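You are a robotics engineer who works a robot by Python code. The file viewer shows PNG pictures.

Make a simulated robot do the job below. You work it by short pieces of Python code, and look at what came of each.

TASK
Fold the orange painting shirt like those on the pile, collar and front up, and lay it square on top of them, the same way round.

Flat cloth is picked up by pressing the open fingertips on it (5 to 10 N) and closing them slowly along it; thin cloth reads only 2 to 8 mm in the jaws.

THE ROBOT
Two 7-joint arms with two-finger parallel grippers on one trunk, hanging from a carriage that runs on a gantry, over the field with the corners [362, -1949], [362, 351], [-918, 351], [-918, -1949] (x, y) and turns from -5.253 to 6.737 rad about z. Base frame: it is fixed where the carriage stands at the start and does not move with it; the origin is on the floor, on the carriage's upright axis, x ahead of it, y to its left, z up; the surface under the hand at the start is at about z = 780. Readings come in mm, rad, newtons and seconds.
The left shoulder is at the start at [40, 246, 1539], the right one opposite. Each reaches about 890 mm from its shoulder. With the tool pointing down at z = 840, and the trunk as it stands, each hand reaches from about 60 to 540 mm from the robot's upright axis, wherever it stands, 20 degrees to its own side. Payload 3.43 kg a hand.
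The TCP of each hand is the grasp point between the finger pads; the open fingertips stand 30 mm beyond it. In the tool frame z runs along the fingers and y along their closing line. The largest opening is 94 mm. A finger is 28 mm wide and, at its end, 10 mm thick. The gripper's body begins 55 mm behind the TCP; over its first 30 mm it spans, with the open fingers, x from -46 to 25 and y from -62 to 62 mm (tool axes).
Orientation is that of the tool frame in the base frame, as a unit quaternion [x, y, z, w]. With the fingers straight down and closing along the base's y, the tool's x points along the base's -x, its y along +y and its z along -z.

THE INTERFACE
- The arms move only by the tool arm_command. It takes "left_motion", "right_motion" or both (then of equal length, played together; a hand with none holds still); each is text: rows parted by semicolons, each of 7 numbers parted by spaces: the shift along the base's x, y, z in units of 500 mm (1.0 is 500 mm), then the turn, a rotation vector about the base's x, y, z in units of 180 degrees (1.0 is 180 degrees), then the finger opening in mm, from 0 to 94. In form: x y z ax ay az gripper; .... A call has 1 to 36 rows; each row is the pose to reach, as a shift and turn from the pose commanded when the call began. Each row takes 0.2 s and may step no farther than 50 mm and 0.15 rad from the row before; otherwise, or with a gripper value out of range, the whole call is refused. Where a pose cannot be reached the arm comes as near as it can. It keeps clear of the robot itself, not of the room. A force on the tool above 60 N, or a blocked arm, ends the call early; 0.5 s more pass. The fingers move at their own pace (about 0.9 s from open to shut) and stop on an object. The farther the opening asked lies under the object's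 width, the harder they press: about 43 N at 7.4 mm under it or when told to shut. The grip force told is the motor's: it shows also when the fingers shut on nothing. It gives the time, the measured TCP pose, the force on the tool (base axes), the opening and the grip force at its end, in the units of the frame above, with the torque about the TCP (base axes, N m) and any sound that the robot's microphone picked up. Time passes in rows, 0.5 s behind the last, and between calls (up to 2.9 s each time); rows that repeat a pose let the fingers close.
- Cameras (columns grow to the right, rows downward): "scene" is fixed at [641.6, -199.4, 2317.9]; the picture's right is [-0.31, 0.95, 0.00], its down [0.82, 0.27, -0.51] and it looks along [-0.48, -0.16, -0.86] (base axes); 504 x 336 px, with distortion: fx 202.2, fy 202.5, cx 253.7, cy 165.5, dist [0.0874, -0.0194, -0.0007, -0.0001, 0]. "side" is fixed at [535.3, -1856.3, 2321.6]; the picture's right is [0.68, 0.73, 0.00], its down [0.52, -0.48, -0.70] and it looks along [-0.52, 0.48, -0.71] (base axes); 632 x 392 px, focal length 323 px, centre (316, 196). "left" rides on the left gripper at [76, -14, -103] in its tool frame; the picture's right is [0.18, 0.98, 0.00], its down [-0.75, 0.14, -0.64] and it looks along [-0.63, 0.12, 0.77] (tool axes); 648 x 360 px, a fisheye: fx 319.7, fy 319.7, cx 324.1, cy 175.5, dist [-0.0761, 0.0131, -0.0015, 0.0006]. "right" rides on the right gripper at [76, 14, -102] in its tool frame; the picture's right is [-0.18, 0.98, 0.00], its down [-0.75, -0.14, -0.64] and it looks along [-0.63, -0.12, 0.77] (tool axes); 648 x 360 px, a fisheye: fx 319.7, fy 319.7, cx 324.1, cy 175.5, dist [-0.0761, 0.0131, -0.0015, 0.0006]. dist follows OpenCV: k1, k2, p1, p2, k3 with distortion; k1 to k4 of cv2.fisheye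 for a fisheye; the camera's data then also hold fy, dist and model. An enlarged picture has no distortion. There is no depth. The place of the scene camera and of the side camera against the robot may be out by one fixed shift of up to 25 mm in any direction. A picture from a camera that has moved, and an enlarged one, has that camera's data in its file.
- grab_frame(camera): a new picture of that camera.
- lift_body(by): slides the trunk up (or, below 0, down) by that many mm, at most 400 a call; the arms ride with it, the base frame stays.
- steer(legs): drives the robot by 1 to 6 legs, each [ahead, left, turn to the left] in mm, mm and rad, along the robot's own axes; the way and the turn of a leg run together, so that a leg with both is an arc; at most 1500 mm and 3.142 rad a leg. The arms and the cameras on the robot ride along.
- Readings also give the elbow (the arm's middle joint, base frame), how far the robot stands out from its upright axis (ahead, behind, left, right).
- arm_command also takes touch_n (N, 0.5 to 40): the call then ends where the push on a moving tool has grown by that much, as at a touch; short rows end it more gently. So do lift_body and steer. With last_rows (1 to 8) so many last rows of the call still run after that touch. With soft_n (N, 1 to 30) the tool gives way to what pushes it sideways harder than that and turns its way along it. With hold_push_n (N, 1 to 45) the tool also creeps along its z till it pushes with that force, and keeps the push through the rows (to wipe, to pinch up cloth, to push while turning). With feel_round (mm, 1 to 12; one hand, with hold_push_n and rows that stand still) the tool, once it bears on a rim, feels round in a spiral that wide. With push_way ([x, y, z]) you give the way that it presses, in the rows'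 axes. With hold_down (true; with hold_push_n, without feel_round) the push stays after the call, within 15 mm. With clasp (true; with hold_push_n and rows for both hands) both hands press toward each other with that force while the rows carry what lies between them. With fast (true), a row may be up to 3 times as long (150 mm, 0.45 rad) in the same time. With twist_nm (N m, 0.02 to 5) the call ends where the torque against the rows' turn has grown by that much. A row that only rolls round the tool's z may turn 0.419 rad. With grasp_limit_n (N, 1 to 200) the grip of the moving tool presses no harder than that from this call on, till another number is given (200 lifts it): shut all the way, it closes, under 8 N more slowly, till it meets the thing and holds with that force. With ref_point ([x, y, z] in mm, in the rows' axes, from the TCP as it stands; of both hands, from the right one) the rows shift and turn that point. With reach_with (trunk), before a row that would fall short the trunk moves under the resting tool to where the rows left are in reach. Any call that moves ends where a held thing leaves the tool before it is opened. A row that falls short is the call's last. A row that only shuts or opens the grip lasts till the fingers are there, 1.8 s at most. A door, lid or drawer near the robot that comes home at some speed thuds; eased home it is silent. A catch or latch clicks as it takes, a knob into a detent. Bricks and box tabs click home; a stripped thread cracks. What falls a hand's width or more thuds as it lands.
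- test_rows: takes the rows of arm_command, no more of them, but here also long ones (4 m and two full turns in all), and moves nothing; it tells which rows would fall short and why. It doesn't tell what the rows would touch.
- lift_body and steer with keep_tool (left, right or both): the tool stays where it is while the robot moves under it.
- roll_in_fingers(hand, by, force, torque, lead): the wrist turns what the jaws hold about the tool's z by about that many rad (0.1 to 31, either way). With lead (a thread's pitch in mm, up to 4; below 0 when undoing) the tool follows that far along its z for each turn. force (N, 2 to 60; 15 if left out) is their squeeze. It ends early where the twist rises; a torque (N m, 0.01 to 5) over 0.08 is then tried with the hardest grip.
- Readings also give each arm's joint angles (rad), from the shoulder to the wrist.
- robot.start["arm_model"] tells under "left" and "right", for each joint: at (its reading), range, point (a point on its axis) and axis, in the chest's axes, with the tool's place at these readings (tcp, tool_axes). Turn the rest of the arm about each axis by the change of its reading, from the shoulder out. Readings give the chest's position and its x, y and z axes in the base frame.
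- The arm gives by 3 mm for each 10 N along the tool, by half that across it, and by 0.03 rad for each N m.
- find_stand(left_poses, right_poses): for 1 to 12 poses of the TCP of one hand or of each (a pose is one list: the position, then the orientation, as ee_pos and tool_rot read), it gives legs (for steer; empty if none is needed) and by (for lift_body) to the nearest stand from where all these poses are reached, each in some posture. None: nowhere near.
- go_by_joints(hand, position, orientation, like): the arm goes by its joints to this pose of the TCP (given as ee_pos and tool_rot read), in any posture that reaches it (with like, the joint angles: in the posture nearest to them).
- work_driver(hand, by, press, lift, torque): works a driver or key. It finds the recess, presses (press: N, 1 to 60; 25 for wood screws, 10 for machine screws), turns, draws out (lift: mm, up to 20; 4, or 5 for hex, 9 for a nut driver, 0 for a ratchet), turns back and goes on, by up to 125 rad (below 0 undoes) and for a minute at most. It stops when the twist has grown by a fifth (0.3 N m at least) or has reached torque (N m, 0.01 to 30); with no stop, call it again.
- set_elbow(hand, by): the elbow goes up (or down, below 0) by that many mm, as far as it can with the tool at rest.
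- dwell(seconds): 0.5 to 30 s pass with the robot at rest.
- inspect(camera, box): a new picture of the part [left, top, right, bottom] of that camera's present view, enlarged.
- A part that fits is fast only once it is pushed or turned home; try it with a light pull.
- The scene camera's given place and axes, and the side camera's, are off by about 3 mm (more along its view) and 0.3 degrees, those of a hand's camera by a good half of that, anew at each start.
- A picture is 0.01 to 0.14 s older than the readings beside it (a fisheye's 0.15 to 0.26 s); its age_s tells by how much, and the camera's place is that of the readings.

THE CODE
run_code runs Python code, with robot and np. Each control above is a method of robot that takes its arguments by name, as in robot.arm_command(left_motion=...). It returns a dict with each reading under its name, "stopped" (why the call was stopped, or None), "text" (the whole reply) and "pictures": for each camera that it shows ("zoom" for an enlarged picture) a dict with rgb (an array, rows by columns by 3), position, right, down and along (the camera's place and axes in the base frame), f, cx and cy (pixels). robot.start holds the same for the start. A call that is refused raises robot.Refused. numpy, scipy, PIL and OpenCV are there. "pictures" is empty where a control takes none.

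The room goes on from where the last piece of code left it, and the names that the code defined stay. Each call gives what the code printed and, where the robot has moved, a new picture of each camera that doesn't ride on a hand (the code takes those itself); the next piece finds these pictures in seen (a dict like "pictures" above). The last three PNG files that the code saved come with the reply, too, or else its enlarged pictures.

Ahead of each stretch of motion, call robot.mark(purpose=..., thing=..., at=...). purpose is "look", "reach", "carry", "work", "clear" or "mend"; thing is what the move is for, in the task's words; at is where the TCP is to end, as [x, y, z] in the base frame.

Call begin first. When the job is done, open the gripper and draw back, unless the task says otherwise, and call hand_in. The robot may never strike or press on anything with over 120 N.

Request:
begin()

```text
The code runs in /workdir/runs/start0.
clock: 0.0
left_ee_pos: [447.4, 119.7, 1055.5]
left_tool_rot: [0.0, 1.0, 0.0, 0.0]
left_ft_force: [0.0, 0.0, 0.0]
left_moment: [0.0, 0.0, 0.0]
left_grip_width: 94.1
left_grip_force: 0.1
left_joint angles: [0.103, -0.023, -0.318, 1.663, 0.058, -1.77, 0.264]
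left_elbow: [104.0, 229.0, 1205.0]
right_ee_pos: [411.4, -285.0, 1041.7]
right_tool_rot: [0.0, 1.0, 0.0, 0.0]
right_ft_force: [0.0, 0.0, 0.0]
right_moment: [0.0, 0.0, 0.0]
right_grip_width: 94.1
right_grip_force: 0.0
right_joint angles: [-0.052, -0.026, 0.14, 1.803, -0.103, -1.747, -0.04]
right_elbow: [53.0, -242.0, 1199.0]
trunk travel left (down, up): [-692.0, 89.0]
robot x, y, heading: [-0.2, 0.6, 0.002]
stands out: [500.0, 90.0, 310.0, 350.0]
chest position: [0.0, 0.0, 1538.9]
chest axes: [[1.0, 0.0, 0.0], [0.0, 1.0, 0.0], [0.0, 0.0, 1.0]]
at 0 s; pictures: scene, side
```

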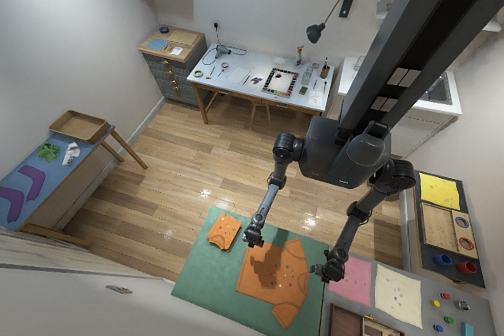

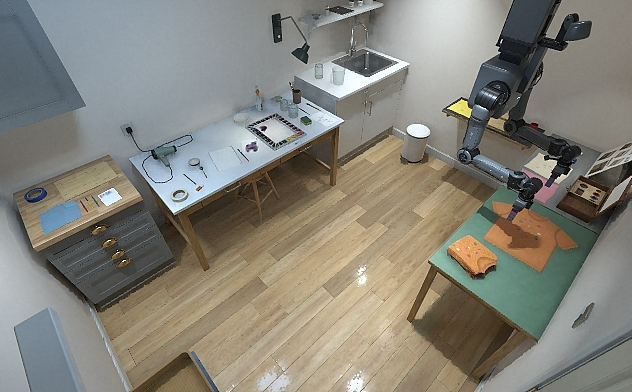

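```python
import numpy as np, cv2
from PIL import Image
print(robot.start.keys())
for k,v in robot.start['pictures'].items(): print(k,{a:b for a,b in v.items() if a!='rgb'})
def save(p,n): Image.fromarray(p['rgb']).save(n)
z1=robot.inspect(camera='scene',box=[165,195,345,335]);
z2=robot.inspect(camera='side',box=[420,180,610,340]);
print(z1['text']); print(z2['text'])
for z in (z1,z2): print({a:b for a,b in z['pictures']['zoom'].items() if a!='rgb'}, z['pictures']['zoom']['rgb'].shape)
```

```text
dict_keys(['stopped', 'text', 'clock', 'left_ee_pos', 'left_tool_rot', 'left_ft_force', 'left_moment', 'left_grip_width', 'left_grip_force', 'left_joint angles', 'left_elbow', 'right_ee_pos', 'right_tool_rot', 'right_ft_force', 'right_moment', 'right_grip_width', 'right_grip_force', 'right_joint angles', 'right_elbow', 'trunk travel left (down, up)', 'robot x, y, heading', 'stands out', 'chest position', 'chest axes', 'pictures', 'arm_model'])
scene {'position': array([ 641.6, -199.4, 2317.9]), 'right': array([-0.3089,  0.9511,  0.    ]), 'down': array([ 0.819 ,  0.266 , -0.5085]), 'along': array([-0.4836, -0.1571, -0.8611]), 'f': 202.2, 'cx': 253.7, 'cy': 165.5, 'fy': 202.5, 'dist': array([ 0.0874, -0.0194, -0.0007, -0.0001,  0.    ]), 'model': 'radial', 'age_s': 0.087}
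right {'position': array([ 335.3, -270.5, 1145.2]), 'right': array([ 1.849e-01,  9.828e-01, -4.000e-04]), 'down': array([ 0.7526, -0.1413,  0.643 ]), 'along': array([ 0.6319, -0.1193, -0.7659]), 'f': 319.7, 'cx': 324.1, 'cy': 175.5, 'fy': 319.7, 'dist': array([-0.0761,  0.0131, -0.0015,  0.0006]), 'model': 'fisheye', 'age_s': 0.239}
left {'position': array([ 370.9,  105.1, 1158.4]), 'right': array([-0.1838,  0.983 , -0.001 ]), 'down': array([0.7536, 0.1417, 0.6418]), 'along': array([ 0.631 ,  0.1173, -0.7669]), 'f': 319.7, 'cx': 324.1, 'cy': 175.5, 'fy': 319.7, 'dist': array([-0.0761,  0.0131, -0.0015,  0.0006]), 'model': 'fisheye', 'age_s': 0.206}
side {'position': array([  535.3, -1856.3,  2321.6]), 'right': array([0.6802, 0.733 , 0.    ]), 'down': array([ 0.5215, -0.4839, -0.7027]), 'along': array([-0.5151,  0.478 , -0.7115]), 'f': 322.6, 'cx': 316.0, 'cy': 196.0, 'age_s': 0.092}
2.50 times; it has an f, cx and cy of its own
2.45 times; it has an f, cx and cy of its own
{'position': array([ 641.6, -199.4, 2317.9]), 'right': array([-0.3089,  0.9511,  0.    ]), 'down': array([ 0.819 ,  0.266 , -0.5085]), 'along': array([-0.4836, -0.1571, -0.8611]), 'f': 504.9, 'cx': 248.9, 'cy': -72.4, 'age_s': 0.087} (332, 504, 3)
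{'position': array([  535.3, -1856.3,  2321.6]), 'right': array([0.6802, 0.733 , 0.    ]), 'down': array([ 0.5215, -0.4839, -0.7027]), 'along': array([-0.5151,  0.478 , -0.7115]), 'f': 790.5, 'cx': -142.2, 'cy': 39.2, 'age_s': 0.092} (392, 632, 3)
at 0 s; pictures: 002_zoom.png, 003_zoom.png
```

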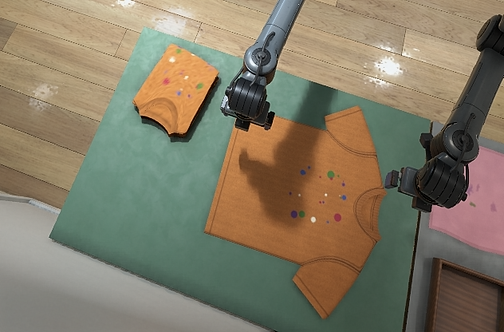

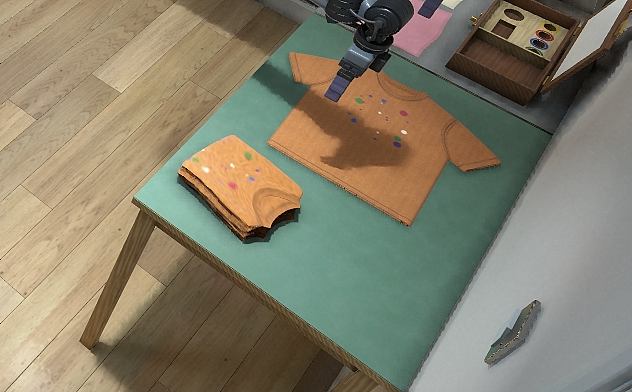

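```python
L0=robot.grab_frame(camera='left')['pictures']['left']; R0=robot.grab_frame(camera='right')['pictures']['right']
for p in (L0,R0): print({a:b for a,b in p.items() if a!='rgb'})
save(L0,'L0.png'); save(R0,'R0.png')
```

```text
{'position': array([ 370.9,  105.1, 1158.4]), 'right': array([-0.1838,  0.983 , -0.001 ]), 'down': array([0.7536, 0.1417, 0.6418]), 'along': array([ 0.631 ,  0.1173, -0.7669]), 'f': 319.7, 'cx': 324.1, 'cy': 175.5, 'fy': 319.7, 'dist': array([-0.0761,  0.0131, -0.0015,  0.0006]), 'model': 'fisheye', 'age_s': 0.206}
{'position': array([ 335.3, -270.5, 1145.2]), 'right': array([ 1.849e-01,  9.828e-01, -4.000e-04]), 'down': array([ 0.7526, -0.1413,  0.643 ]), 'along': array([ 0.6319, -0.1193, -0.7659]), 'f': 319.7, 'cx': 324.1, 'cy': 175.5, 'fy': 319.7, 'dist': array([-0.0761,  0.0131, -0.0015,  0.0006]), 'model': 'fisheye', 'age_s': 0.239}
at 0 s; pictures: L0.png, R0.png
```

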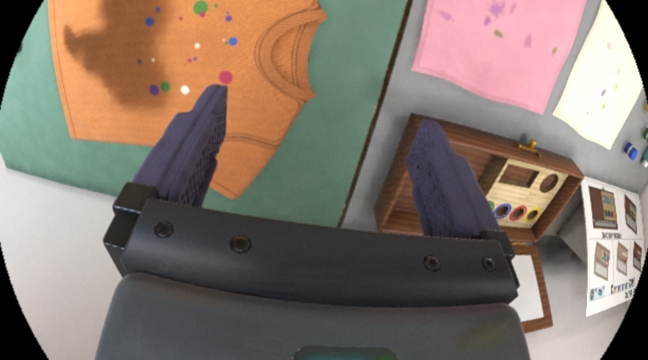

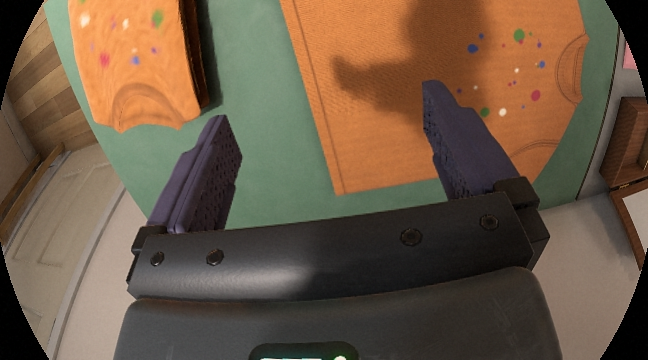

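```python
def proj(p,P):
    P=np.asarray(P,float); d=P-p['position']
    x=d@p['right']; y=d@p['down']; z=d@p['along']
    a=x/z; b=y/z
    m=p.get('model'); fy=p.get('fy',p['f'])
    if m=='fisheye':
        r=np.hypot(x,y); th=np.arctan2(r,z); k=p['dist']
        td=th*(1+k[0]*th**2+k[1]*th**4+k[2]*th**6+k[3]*th**8)
        a=x/np.maximum(r,1e-9)*td; b=y/np.maximum(r,1e-9)*td
    elif m=='radial':
        k1,k2,p1,p2,k3=p['dist']; r2=a*a+b*b; g=1+k1*r2+k2*r2**2+k3*r2**3
        a,b=a*g+2*p1*a*b+p2*(r2+2*a*a), b*g+p1*(r2+2*b*b)+2*p2*a*b
    return np.stack([p['cx']+p['f']*a,p['cy']+fy*b],-1)
def ray(p,uv):
    fy=p.get('fy',p['f']); m=p.get('model')
    K=np.array([[p['f'],0,p['cx']],[0,fy,p['cy']],[0,0,1.]])
    uv=np.asarray(uv,float).reshape(-1,1,2)
    if m=='fisheye': n=cv2.fisheye.undistortPoints(uv,K,np.array(p['dist'],float))
    elif m=='radial': n=cv2.undistortPoints(uv,K,np.array(p['dist'],float))
    else: n=(uv-[p['cx'],p['cy']])/[p['f'],fy]
    n=n.reshape(-1,2)
    d=n[:,:1]*p['right']+n[:,1:]*p['down']+p['along']
    return d/np.linalg.norm(d,axis=1,keepdims=True)
def onz(p,uv,z):
    d=ray(p,uv); t=(z-p['position'][2])/d[:,2]
    return p['position']+d*t[:,None]
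def tri(ps,uvs):
    A=np.zeros((3,3)); b=np.zeros(3)
    for p,uv in zip(ps,uvs):
        d=ray(p,uv)[0]; M=np.eye(3)-np.outer(d,d); A+=M; b+=M@p['position']
    return np.linalg.solve(A,b)
def ortho(p,z,xr=(150,950),yr=(-750,250),s=1.0,grid=50):
    # picture: up = +x, left = +y
    xs=np.arange(xr[1],xr[0],-1/s); ys=np.arange(yr[1],yr[0],-1/s)
    X,Y=np.meshgrid(xs,ys,indexing='ij')
    uv=proj(p,np.stack([X,Y,np.full_like(X,z)],-1)).astype(np.float32)
    im=cv2.remap(p['rgb'],uv[...,0],uv[...,1],cv2.INTER_CUBIC)
    im=np.ascontiguousarray(im)
    if grid:
        ov=im.copy()
        for x in range(int(np.ceil(xr[0]/grid)*grid),xr[1]+1,grid):
            r=int(round((xr[1]-x)*s)); cv2.line(ov,(0,r),(im.shape[1],r),(255,255,255),1)
        for y in range(int(np.ceil(yr[0]/grid)*grid),yr[1]+1,grid):
            c=int(round((yr[1]-y)*s)); cv2.line(ov,(c,0),(c,im.shape[0]),(255,255,255),1)
        im=cv2.addWeighted(ov,0.25,im,0.75,0)
        for x in range(int(np.ceil(xr[0]/grid)*grid),xr[1]+1,grid):
            r=int(round((xr[1]-x)*s)); cv2.putText(im,str(x),(2,r-2),0,0.4,(255,255,0),1)
        for y in range(int(np.ceil(yr[0]/grid)*grid),yr[1]+1,grid):
            c=int(round((yr[1]-y)*s)); cv2.putText(im,str(y),(c+2,12),0,0.4,(255,255,0),1)
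    return im
def sv(im,n): Image.fromarray(im).save(n)
def zoom(cam,box): return robot.inspect(camera=cam,box=[int(b) for b in box])['pictures']['zoom']
S1=z1['pictures']['zoom']; S2=z2['pictures']['zoom']
sv(ortho(S1,780),'o1.png'); sv(ortho(S2,780),'o2.png')
```

```text
at 0 s; pictures: o1.png, o2.png
```

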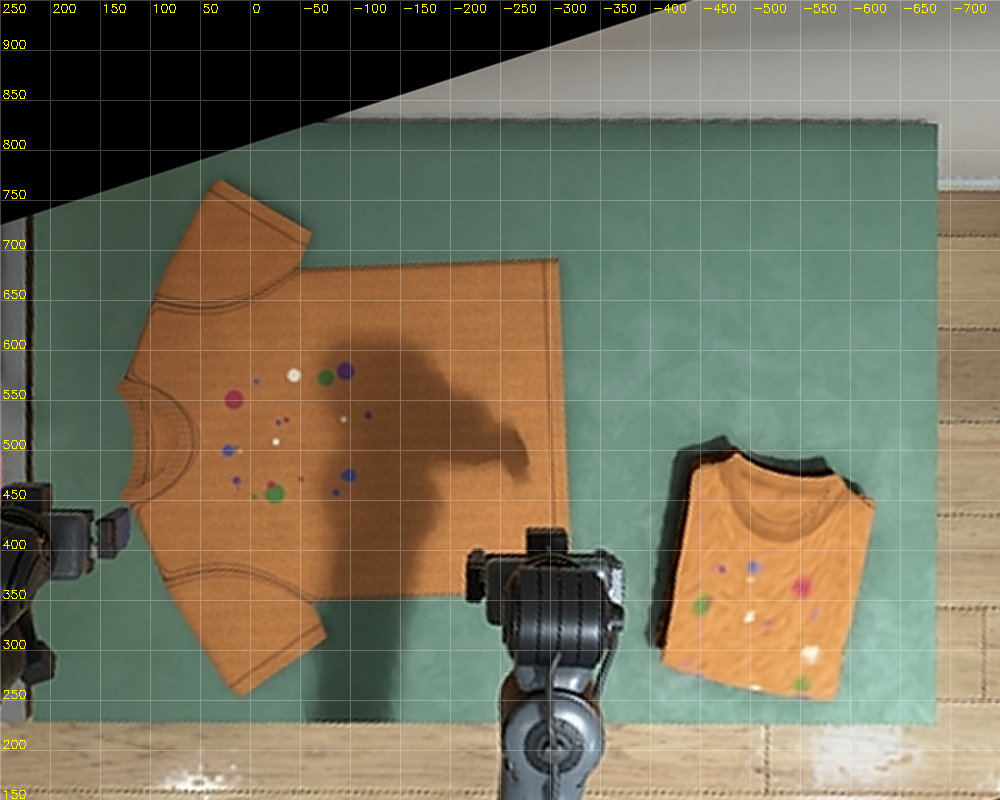

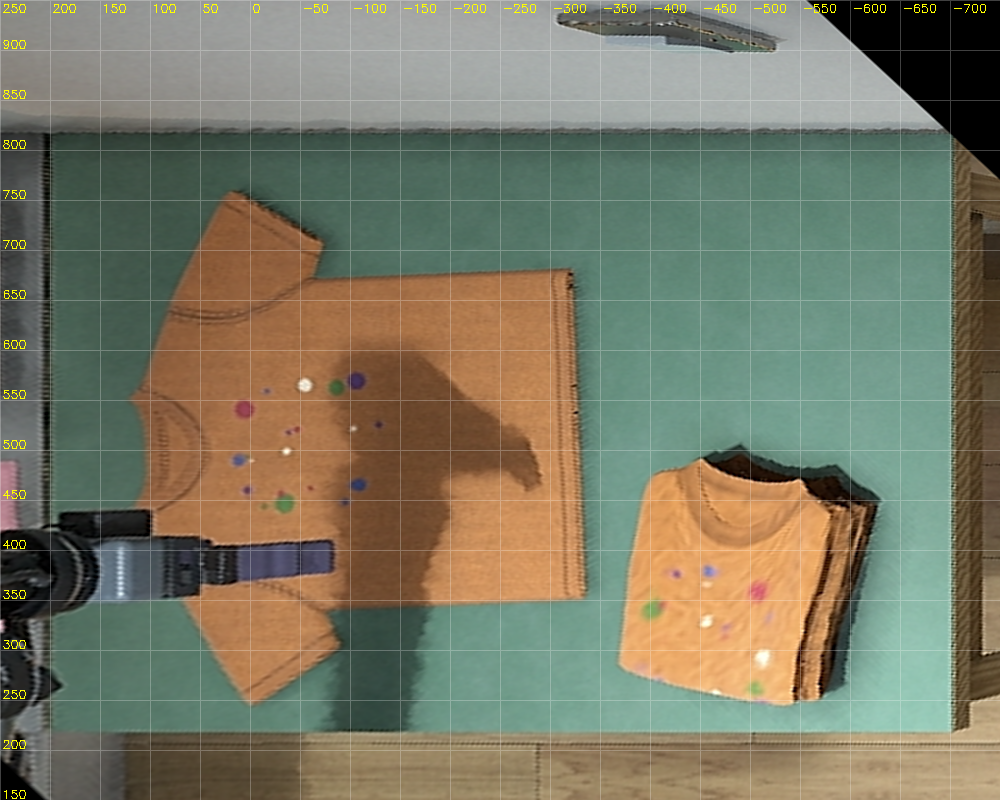

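```python
P1=zoom('side',[440,228,505,285]); P2=zoom('scene',[200,205,250,255])
sv(cv2.resize(P1['rgb'],None,fx=2,fy=2,interpolation=cv2.INTER_CUBIC),'p1.png')
sv(cv2.resize(P2['rgb'],None,fx=2,fy=2,interpolation=cv2.INTER_CUBIC),'p2.png')
P3=zoom('right',[40,0,240,140]); sv(cv2.resize(P3['rgb'],None,fx=2,fy=2,interpolation=cv2.INTER_CUBIC),'p3.png')
```

```text
at 0 s; pictures: p1.png, p2.png, p3.png
```

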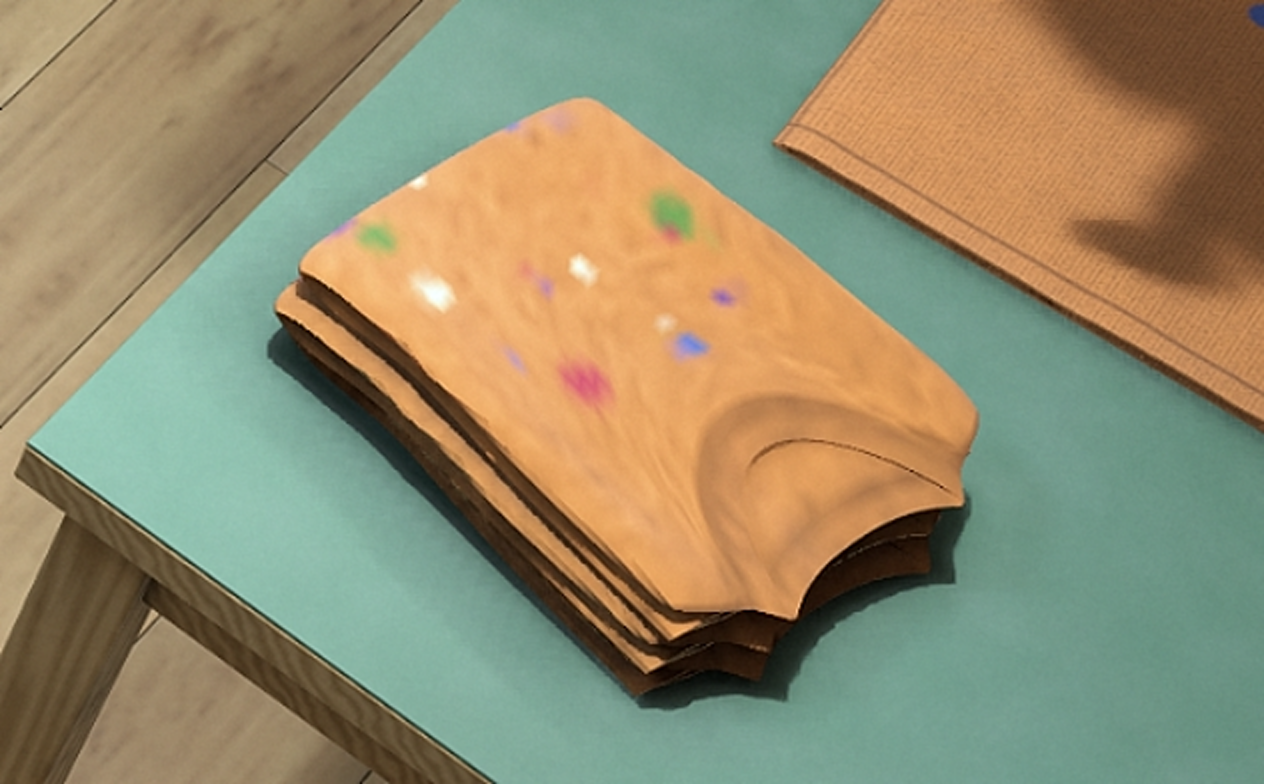

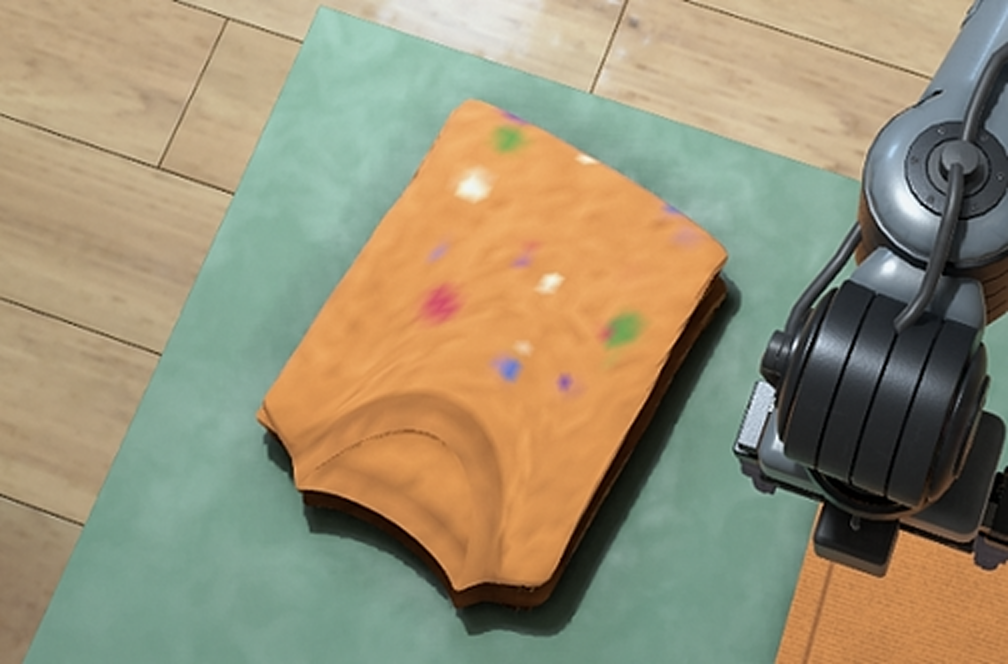

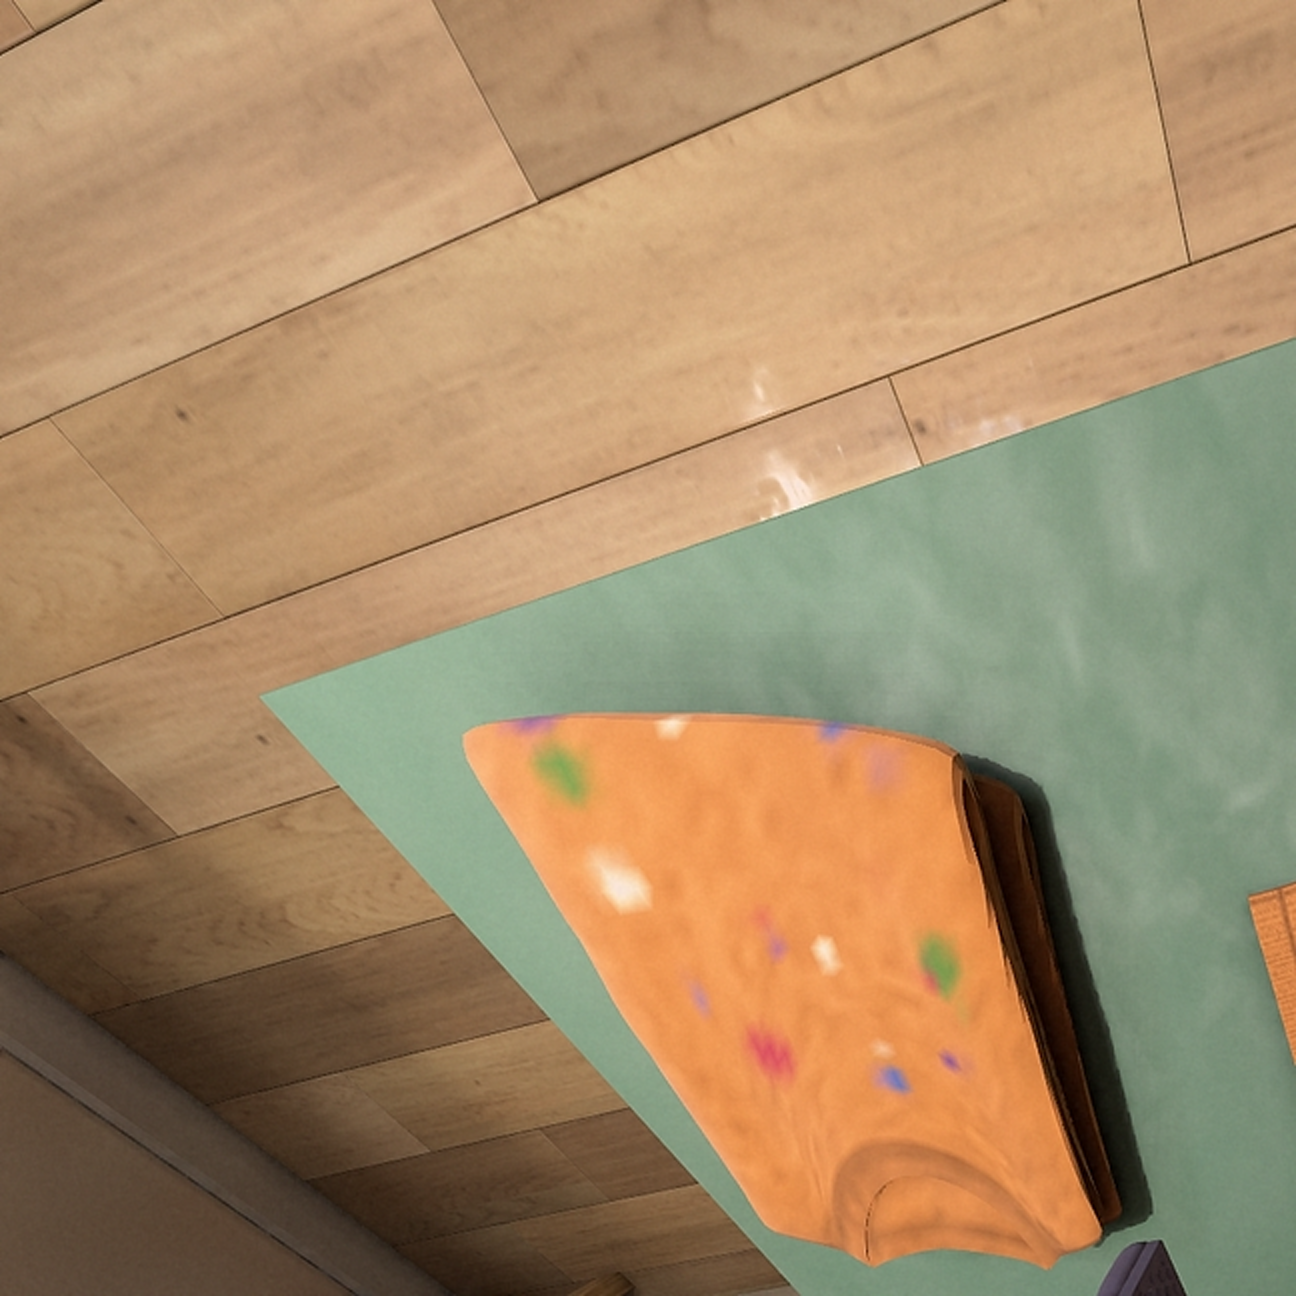

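```python
sv(ortho(L0,780),'o1.png'); sv(ortho(R0,780),'o2.png')
import json
print(robot.start['arm_model'])
```

```text
{'left': {'at': [0.1028, -0.02234, -0.31852, 1.664, 0.05707, -1.76924, 0.26285], 'range': [[-1.15192, 2.96706], [-0.40143, 2.56563], [-2.56563, 2.56563], [0.03491, 2.51327], [-1.46608, 1.46608], [-2.00713, 2.00713], [-3.00197, 3.00197]], 'point': [[40.0, 173.2, 0.0], [40.0, 246.2, 0.0], [50.4, 243.9, -101.1], [104.3, 228.8, -333.6], [373.5, 139.6, -308.7], [447.5, 119.7, -293.3], [447.5, 119.7, -348.3]], 'axis': [[0.0, -1.0, 0.0], [0.9947, 0.0, 0.1026], [-0.1026, 0.0223, 0.9945], [-0.3137, -0.9495, -0.0111], [-0.1899, 0.0513, 0.9805], [-0.2601, -0.9656, 0.0001], [0.0005, 0.0, 1.0]], 'slides': [False, False, False, False, False, False, False], 'tcp': [447.4, 119.7, -483.3], 'tool_axes': [[-1.0, 0.0003, 0.0005], [0.0003, 1.0, 0.0], [-0.0005, 0.0, -1.0]]}, 'right': {'at': [-0.05271, -0.02601, 0.1398, 1.80345, -0.10228, -1.74795, -0.03962], 'range': [[-1.15192, 2.96706], [-0.40143, 2.56563], [-2.56563, 2.56563], [0.03491, 2.51327], [-1.46608, 1.46608], [-2.00713, 2.00713], [-3.00197, 3.00197]], 'point': [[40.0, -173.2, 0.0], [40.0, -246.2, 0.0], [34.7, -243.5, -101.4], [53.1, -241.7, -339.9], [334.4, -282.0, -320.9], [411.2, -285.1, -307.1], [411.3, -285.1, -362.1]], 'axis': [[0.0, -1.0, 0.0], [-0.9986, 0.0, 0.0526], [-0.0526, 0.0261, -0.9983], [-0.1405, -0.9899, -0.0184], [0.1767, -0.0068, -0.9842], [-0.0404, -0.9992, -0.0004], [0.0007, 0.0004, -1.0]], 'slides': [False, False, False, False, False, False, False], 'tcp': [411.4, -285.0, -497.1], 'tool_axes': [[-1.0, 0.0007, -0.0007], [0.0007, 1.0, 0.0004], [0.0007, 0.0004, -1.0]]}}
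at 0 s; pictures: o1.png, o2.png
```

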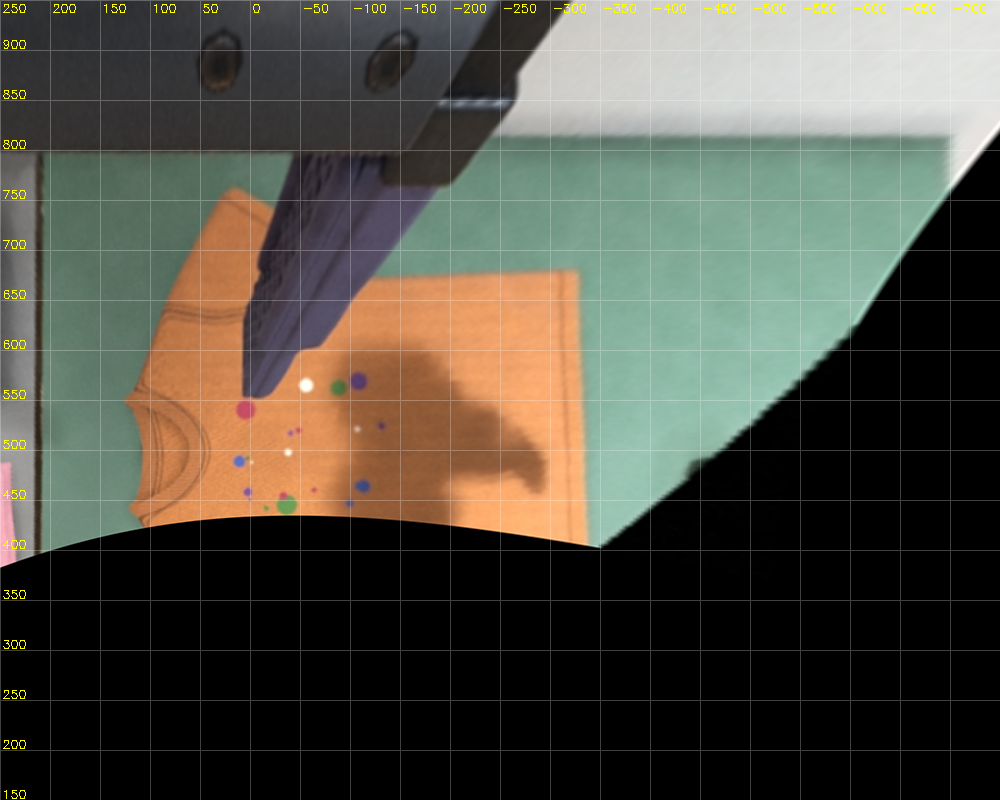

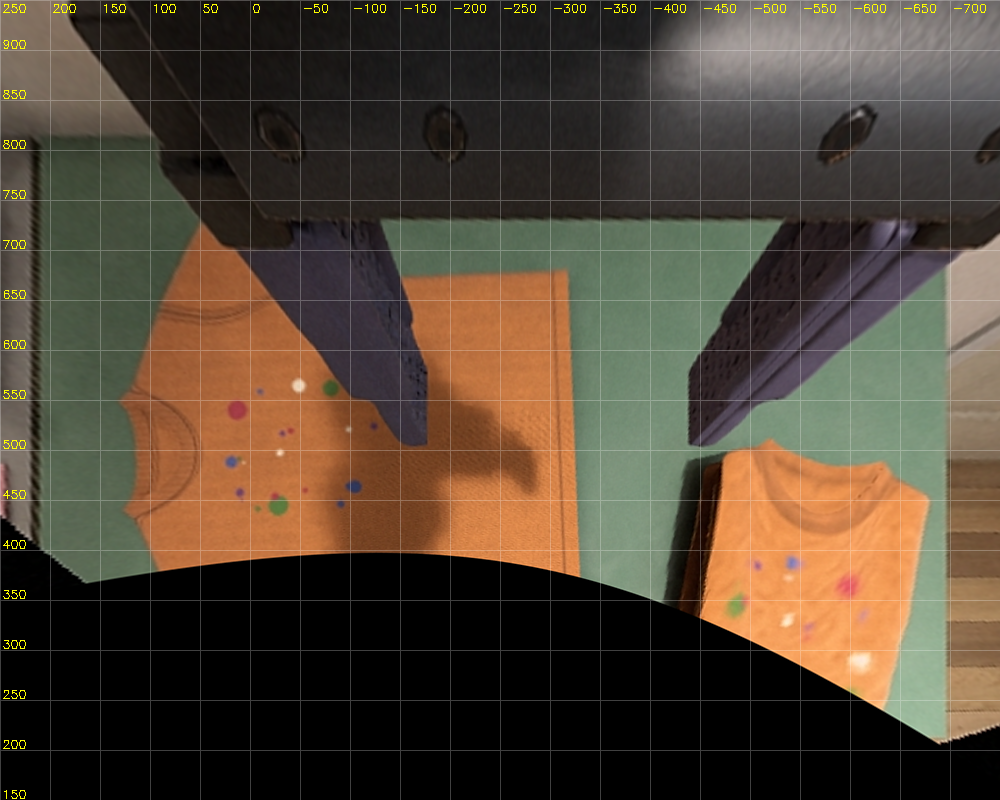

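```python
def zat(cam,ref,P,half):
    u,v=proj(ref,P); H,W=ref['rgb'].shape[:2]
    return zoom(cam,[max(0,u-half*1.5),max(0,v-half),min(W,u+half*1.5),min(H,v+half)])
SD=robot.start['pictures']['side']; SC=robot.start['pictures']['scene']
def up(p,n,k=2): sv(cv2.resize(p['rgb'],None,fx=k,fy=k,interpolation=cv2.INTER_CUBIC),n)
Z1=zat('side',SD,[640,-200,785],30); up(Z1,'p1.png')
Z2=zat('left',L0,[500,80,785],50); up(Z2,'p2.png',1.5)
Z3=zat('right',R0,[620,-320,785],45); up(Z3,'p3.png',1.5)
```

```text
at 0 s; pictures: p1.png, p2.png, p3.png
```

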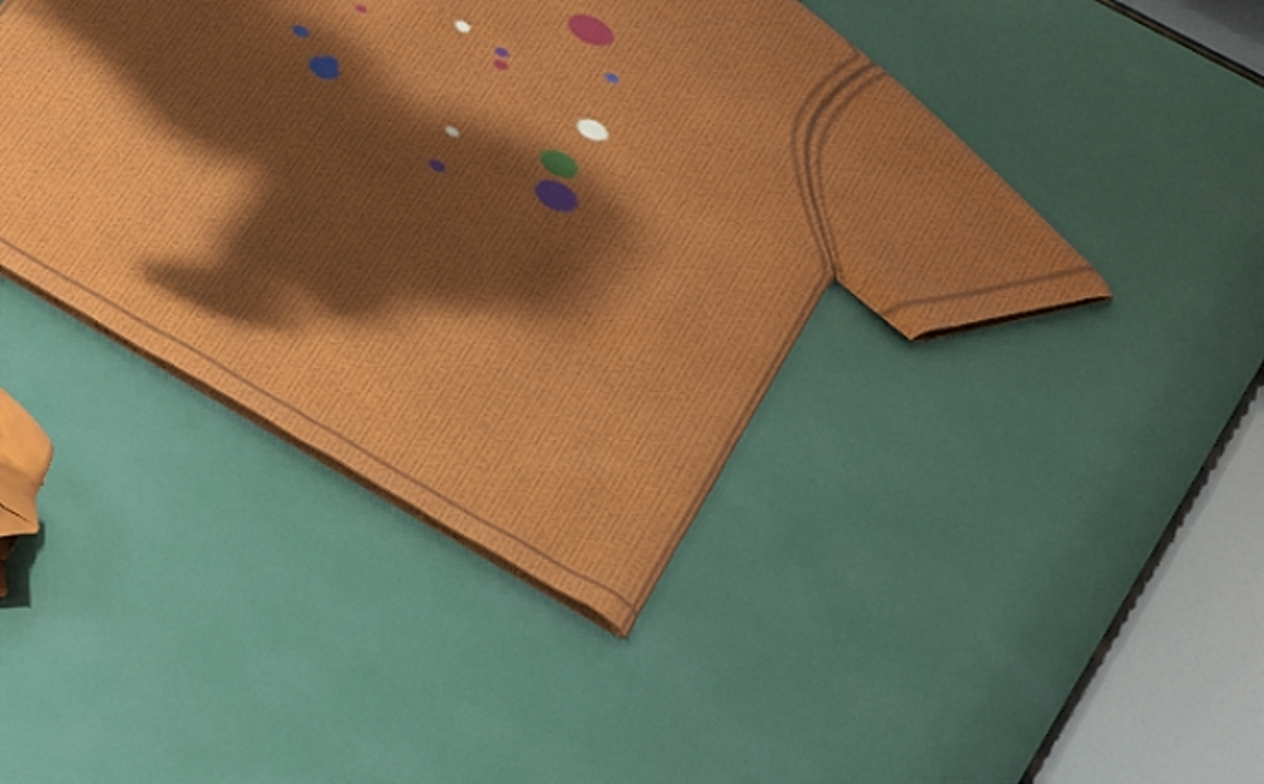

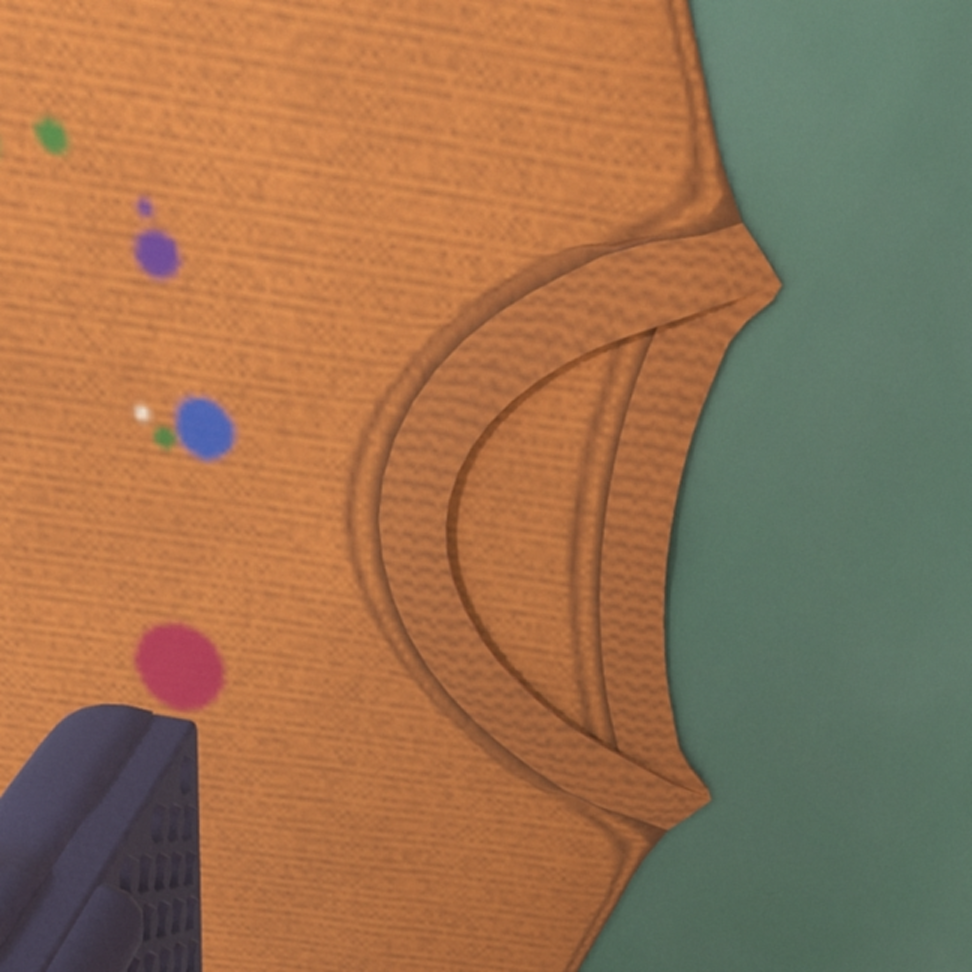

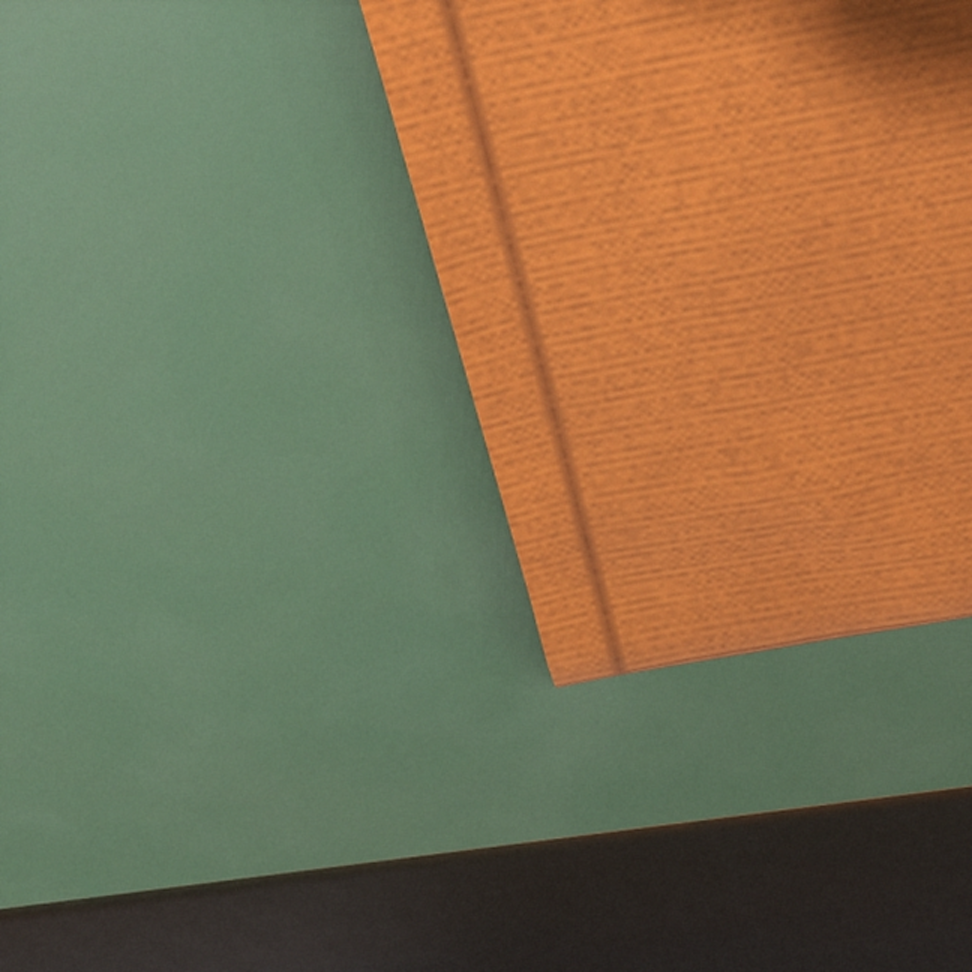

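```python
def blob(p,P,col,rad=14):
    # centroid of coloured dot near projected P
    u,v=proj(p,P); im=p['rgb'].astype(float)
    H,W=im.shape[:2]; yy,xx=np.mgrid[:H,:W]; m=(xx-u)**2+(yy-v)**2<rad**2
    s=im.sum(-1,keepdims=True)+1; c=im/s
    base=np.median(c[m],0); d=np.linalg.norm(c-base,axis=-1)*m
    k=(d>0.5*d.max()).astype(np.uint8)
    n,lab,st,ce=cv2.connectedComponentsWithStats(k)
    i=1+np.argmax(st[1:,4]); return ce[i]
dots={'red':[540,9,786],'white':[565,-52,786],'blue':[488,14,786],'green':[445,-33,786],'blue2':[463,-109,786]}
for n,P in dots.items():
    a=blob(L0,P,0,14); b=blob(R0,P,0,11)
    T=tri([L0,R0],[a,b]); 
    c=blob(S1,np.array(P)+[10,8,0],0,9); d=blob(S2,P,0,9)
    print(n,T.round(1),'scene',(onz(S1,c,T[2])[0]-T).round(1),'side',(onz(S2,d,T[2])[0]-T).round(1), tri([S1,S2],[c,d]).round(1))
# pile features: pixels in 2x pictures
def h(uv): return (np.array(uv,float)+.5)/2-.5
pf={'red':((586,381),(441,303),(770,1055)),'blue':((689,345),(508,369),(893,1079)),'white':((582,268),(549,283),(824,954)),'green':((671,214),(624,328),(939,964)),'white2':((434,291),(473,185),(620,884)),'green2':((377,238),(507,138),(560,772)),
 'neckL':((962,502),(457,590),(1050,1268)),'neckR':((797,618),(300,489),(874,1265))}
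for n,(a,b,c) in pf.items():
    print(n,tri([P1,P2],[h(a),h(b)]).round(1),tri([P1,P3],[h(a),h(c)]).round(1))
```

```text
red [536.6   7.  787.6] scene [14.4  8.3 -0. ] side [  4.3 -10.8  -0. ] [545.4  18.2 768.8]
white [561.  -52.7 786.8] scene [14.3  8.5  0. ] side [  3.8 -10.3   0. ] [569.8 -42.  768.3]
blue [485.9  12.9 787.7] scene [14.5  8.  -0. ] side [  4.7 -11.   -0. ] [494.4  23.9 768.9]
green [442.4 -33.6 787.7] scene [14.2  8.2  0. ] side [ 4.6 -9.6  0. ] [450.2 -23.1 769.9]
blue2 [ 461.6 -107.6  788. ] scene [14.1  8.2  0. ] side [ 3.7 -9.5  0. ] [469.1 -97.9 770.4]
red [ 366.9 -541.7  818.8] [ 363.1 -552.3  831.2]
blue [ 387.1 -494.6  818.1] [ 382.7 -505.1  830. ]
white [ 338.2 -490.7  817.3] [ 333.8 -501.2  829.7]
green [ 349.6 -442.8  822.2] [ 345.7 -453.6  834.1]
white2 [ 302.9 -549.2  821.4] [ 299.1 -559.2  834. ]
green2 [ 272.7 -541.6  820.3] [ 268.8 -551.4  833.1]
neckL [ 496.7 -479.1  811.8] [ 492.5 -489.1  822.6]
neckR [ 476.9 -576.2  811.6] [ 472.4 -587.1  823.9]
at 0 s; pictures: none, as the robot has not moved
```

```python
OFF={'scene':np.array([-8.3,-10.7,18.4]),'side':np.array([-8.3,-10.7,18.4])}
def cor(p,cam):
    q=dict(p); q['position']=p['position']+OFF[cam]; return q
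def zc(cam,box): return cor(zoom(cam,box),cam)
SDc=cor(SD,'side'); SCc=cor(SC,'scene')
def zbox(cam,xr,yr,zr=(780,840)):
    ref=SDc if cam=='side' else SCc
    pts=np.array([[x,y,z] for x in xr for y in yr for z in zr]); uv=proj(ref,pts); H,W=ref['rgb'].shape[:2]
    return zc(cam,[max(0,uv[:,0].min()),max(0,uv[:,1].min()),min(W,uv[:,0].max()+1),min(H,uv[:,1].max()+1)])
A=zbox('scene',(230,780),(-350,150),(780,790))
sv(ortho(A,786,(220,790),(-360,160),1.8,grid=25),'o1.png')
sv(np.hstack([ortho(cor(P2,'scene'),835,(230,520),(-660,-390),2.5,grid=20),ortho(cor(P1,'side'),835,(230,520),(-660,-390),2.5,grid=20)]),'o2.png')
```

```text
at 0 s; pictures: o1.png, o2.png
```

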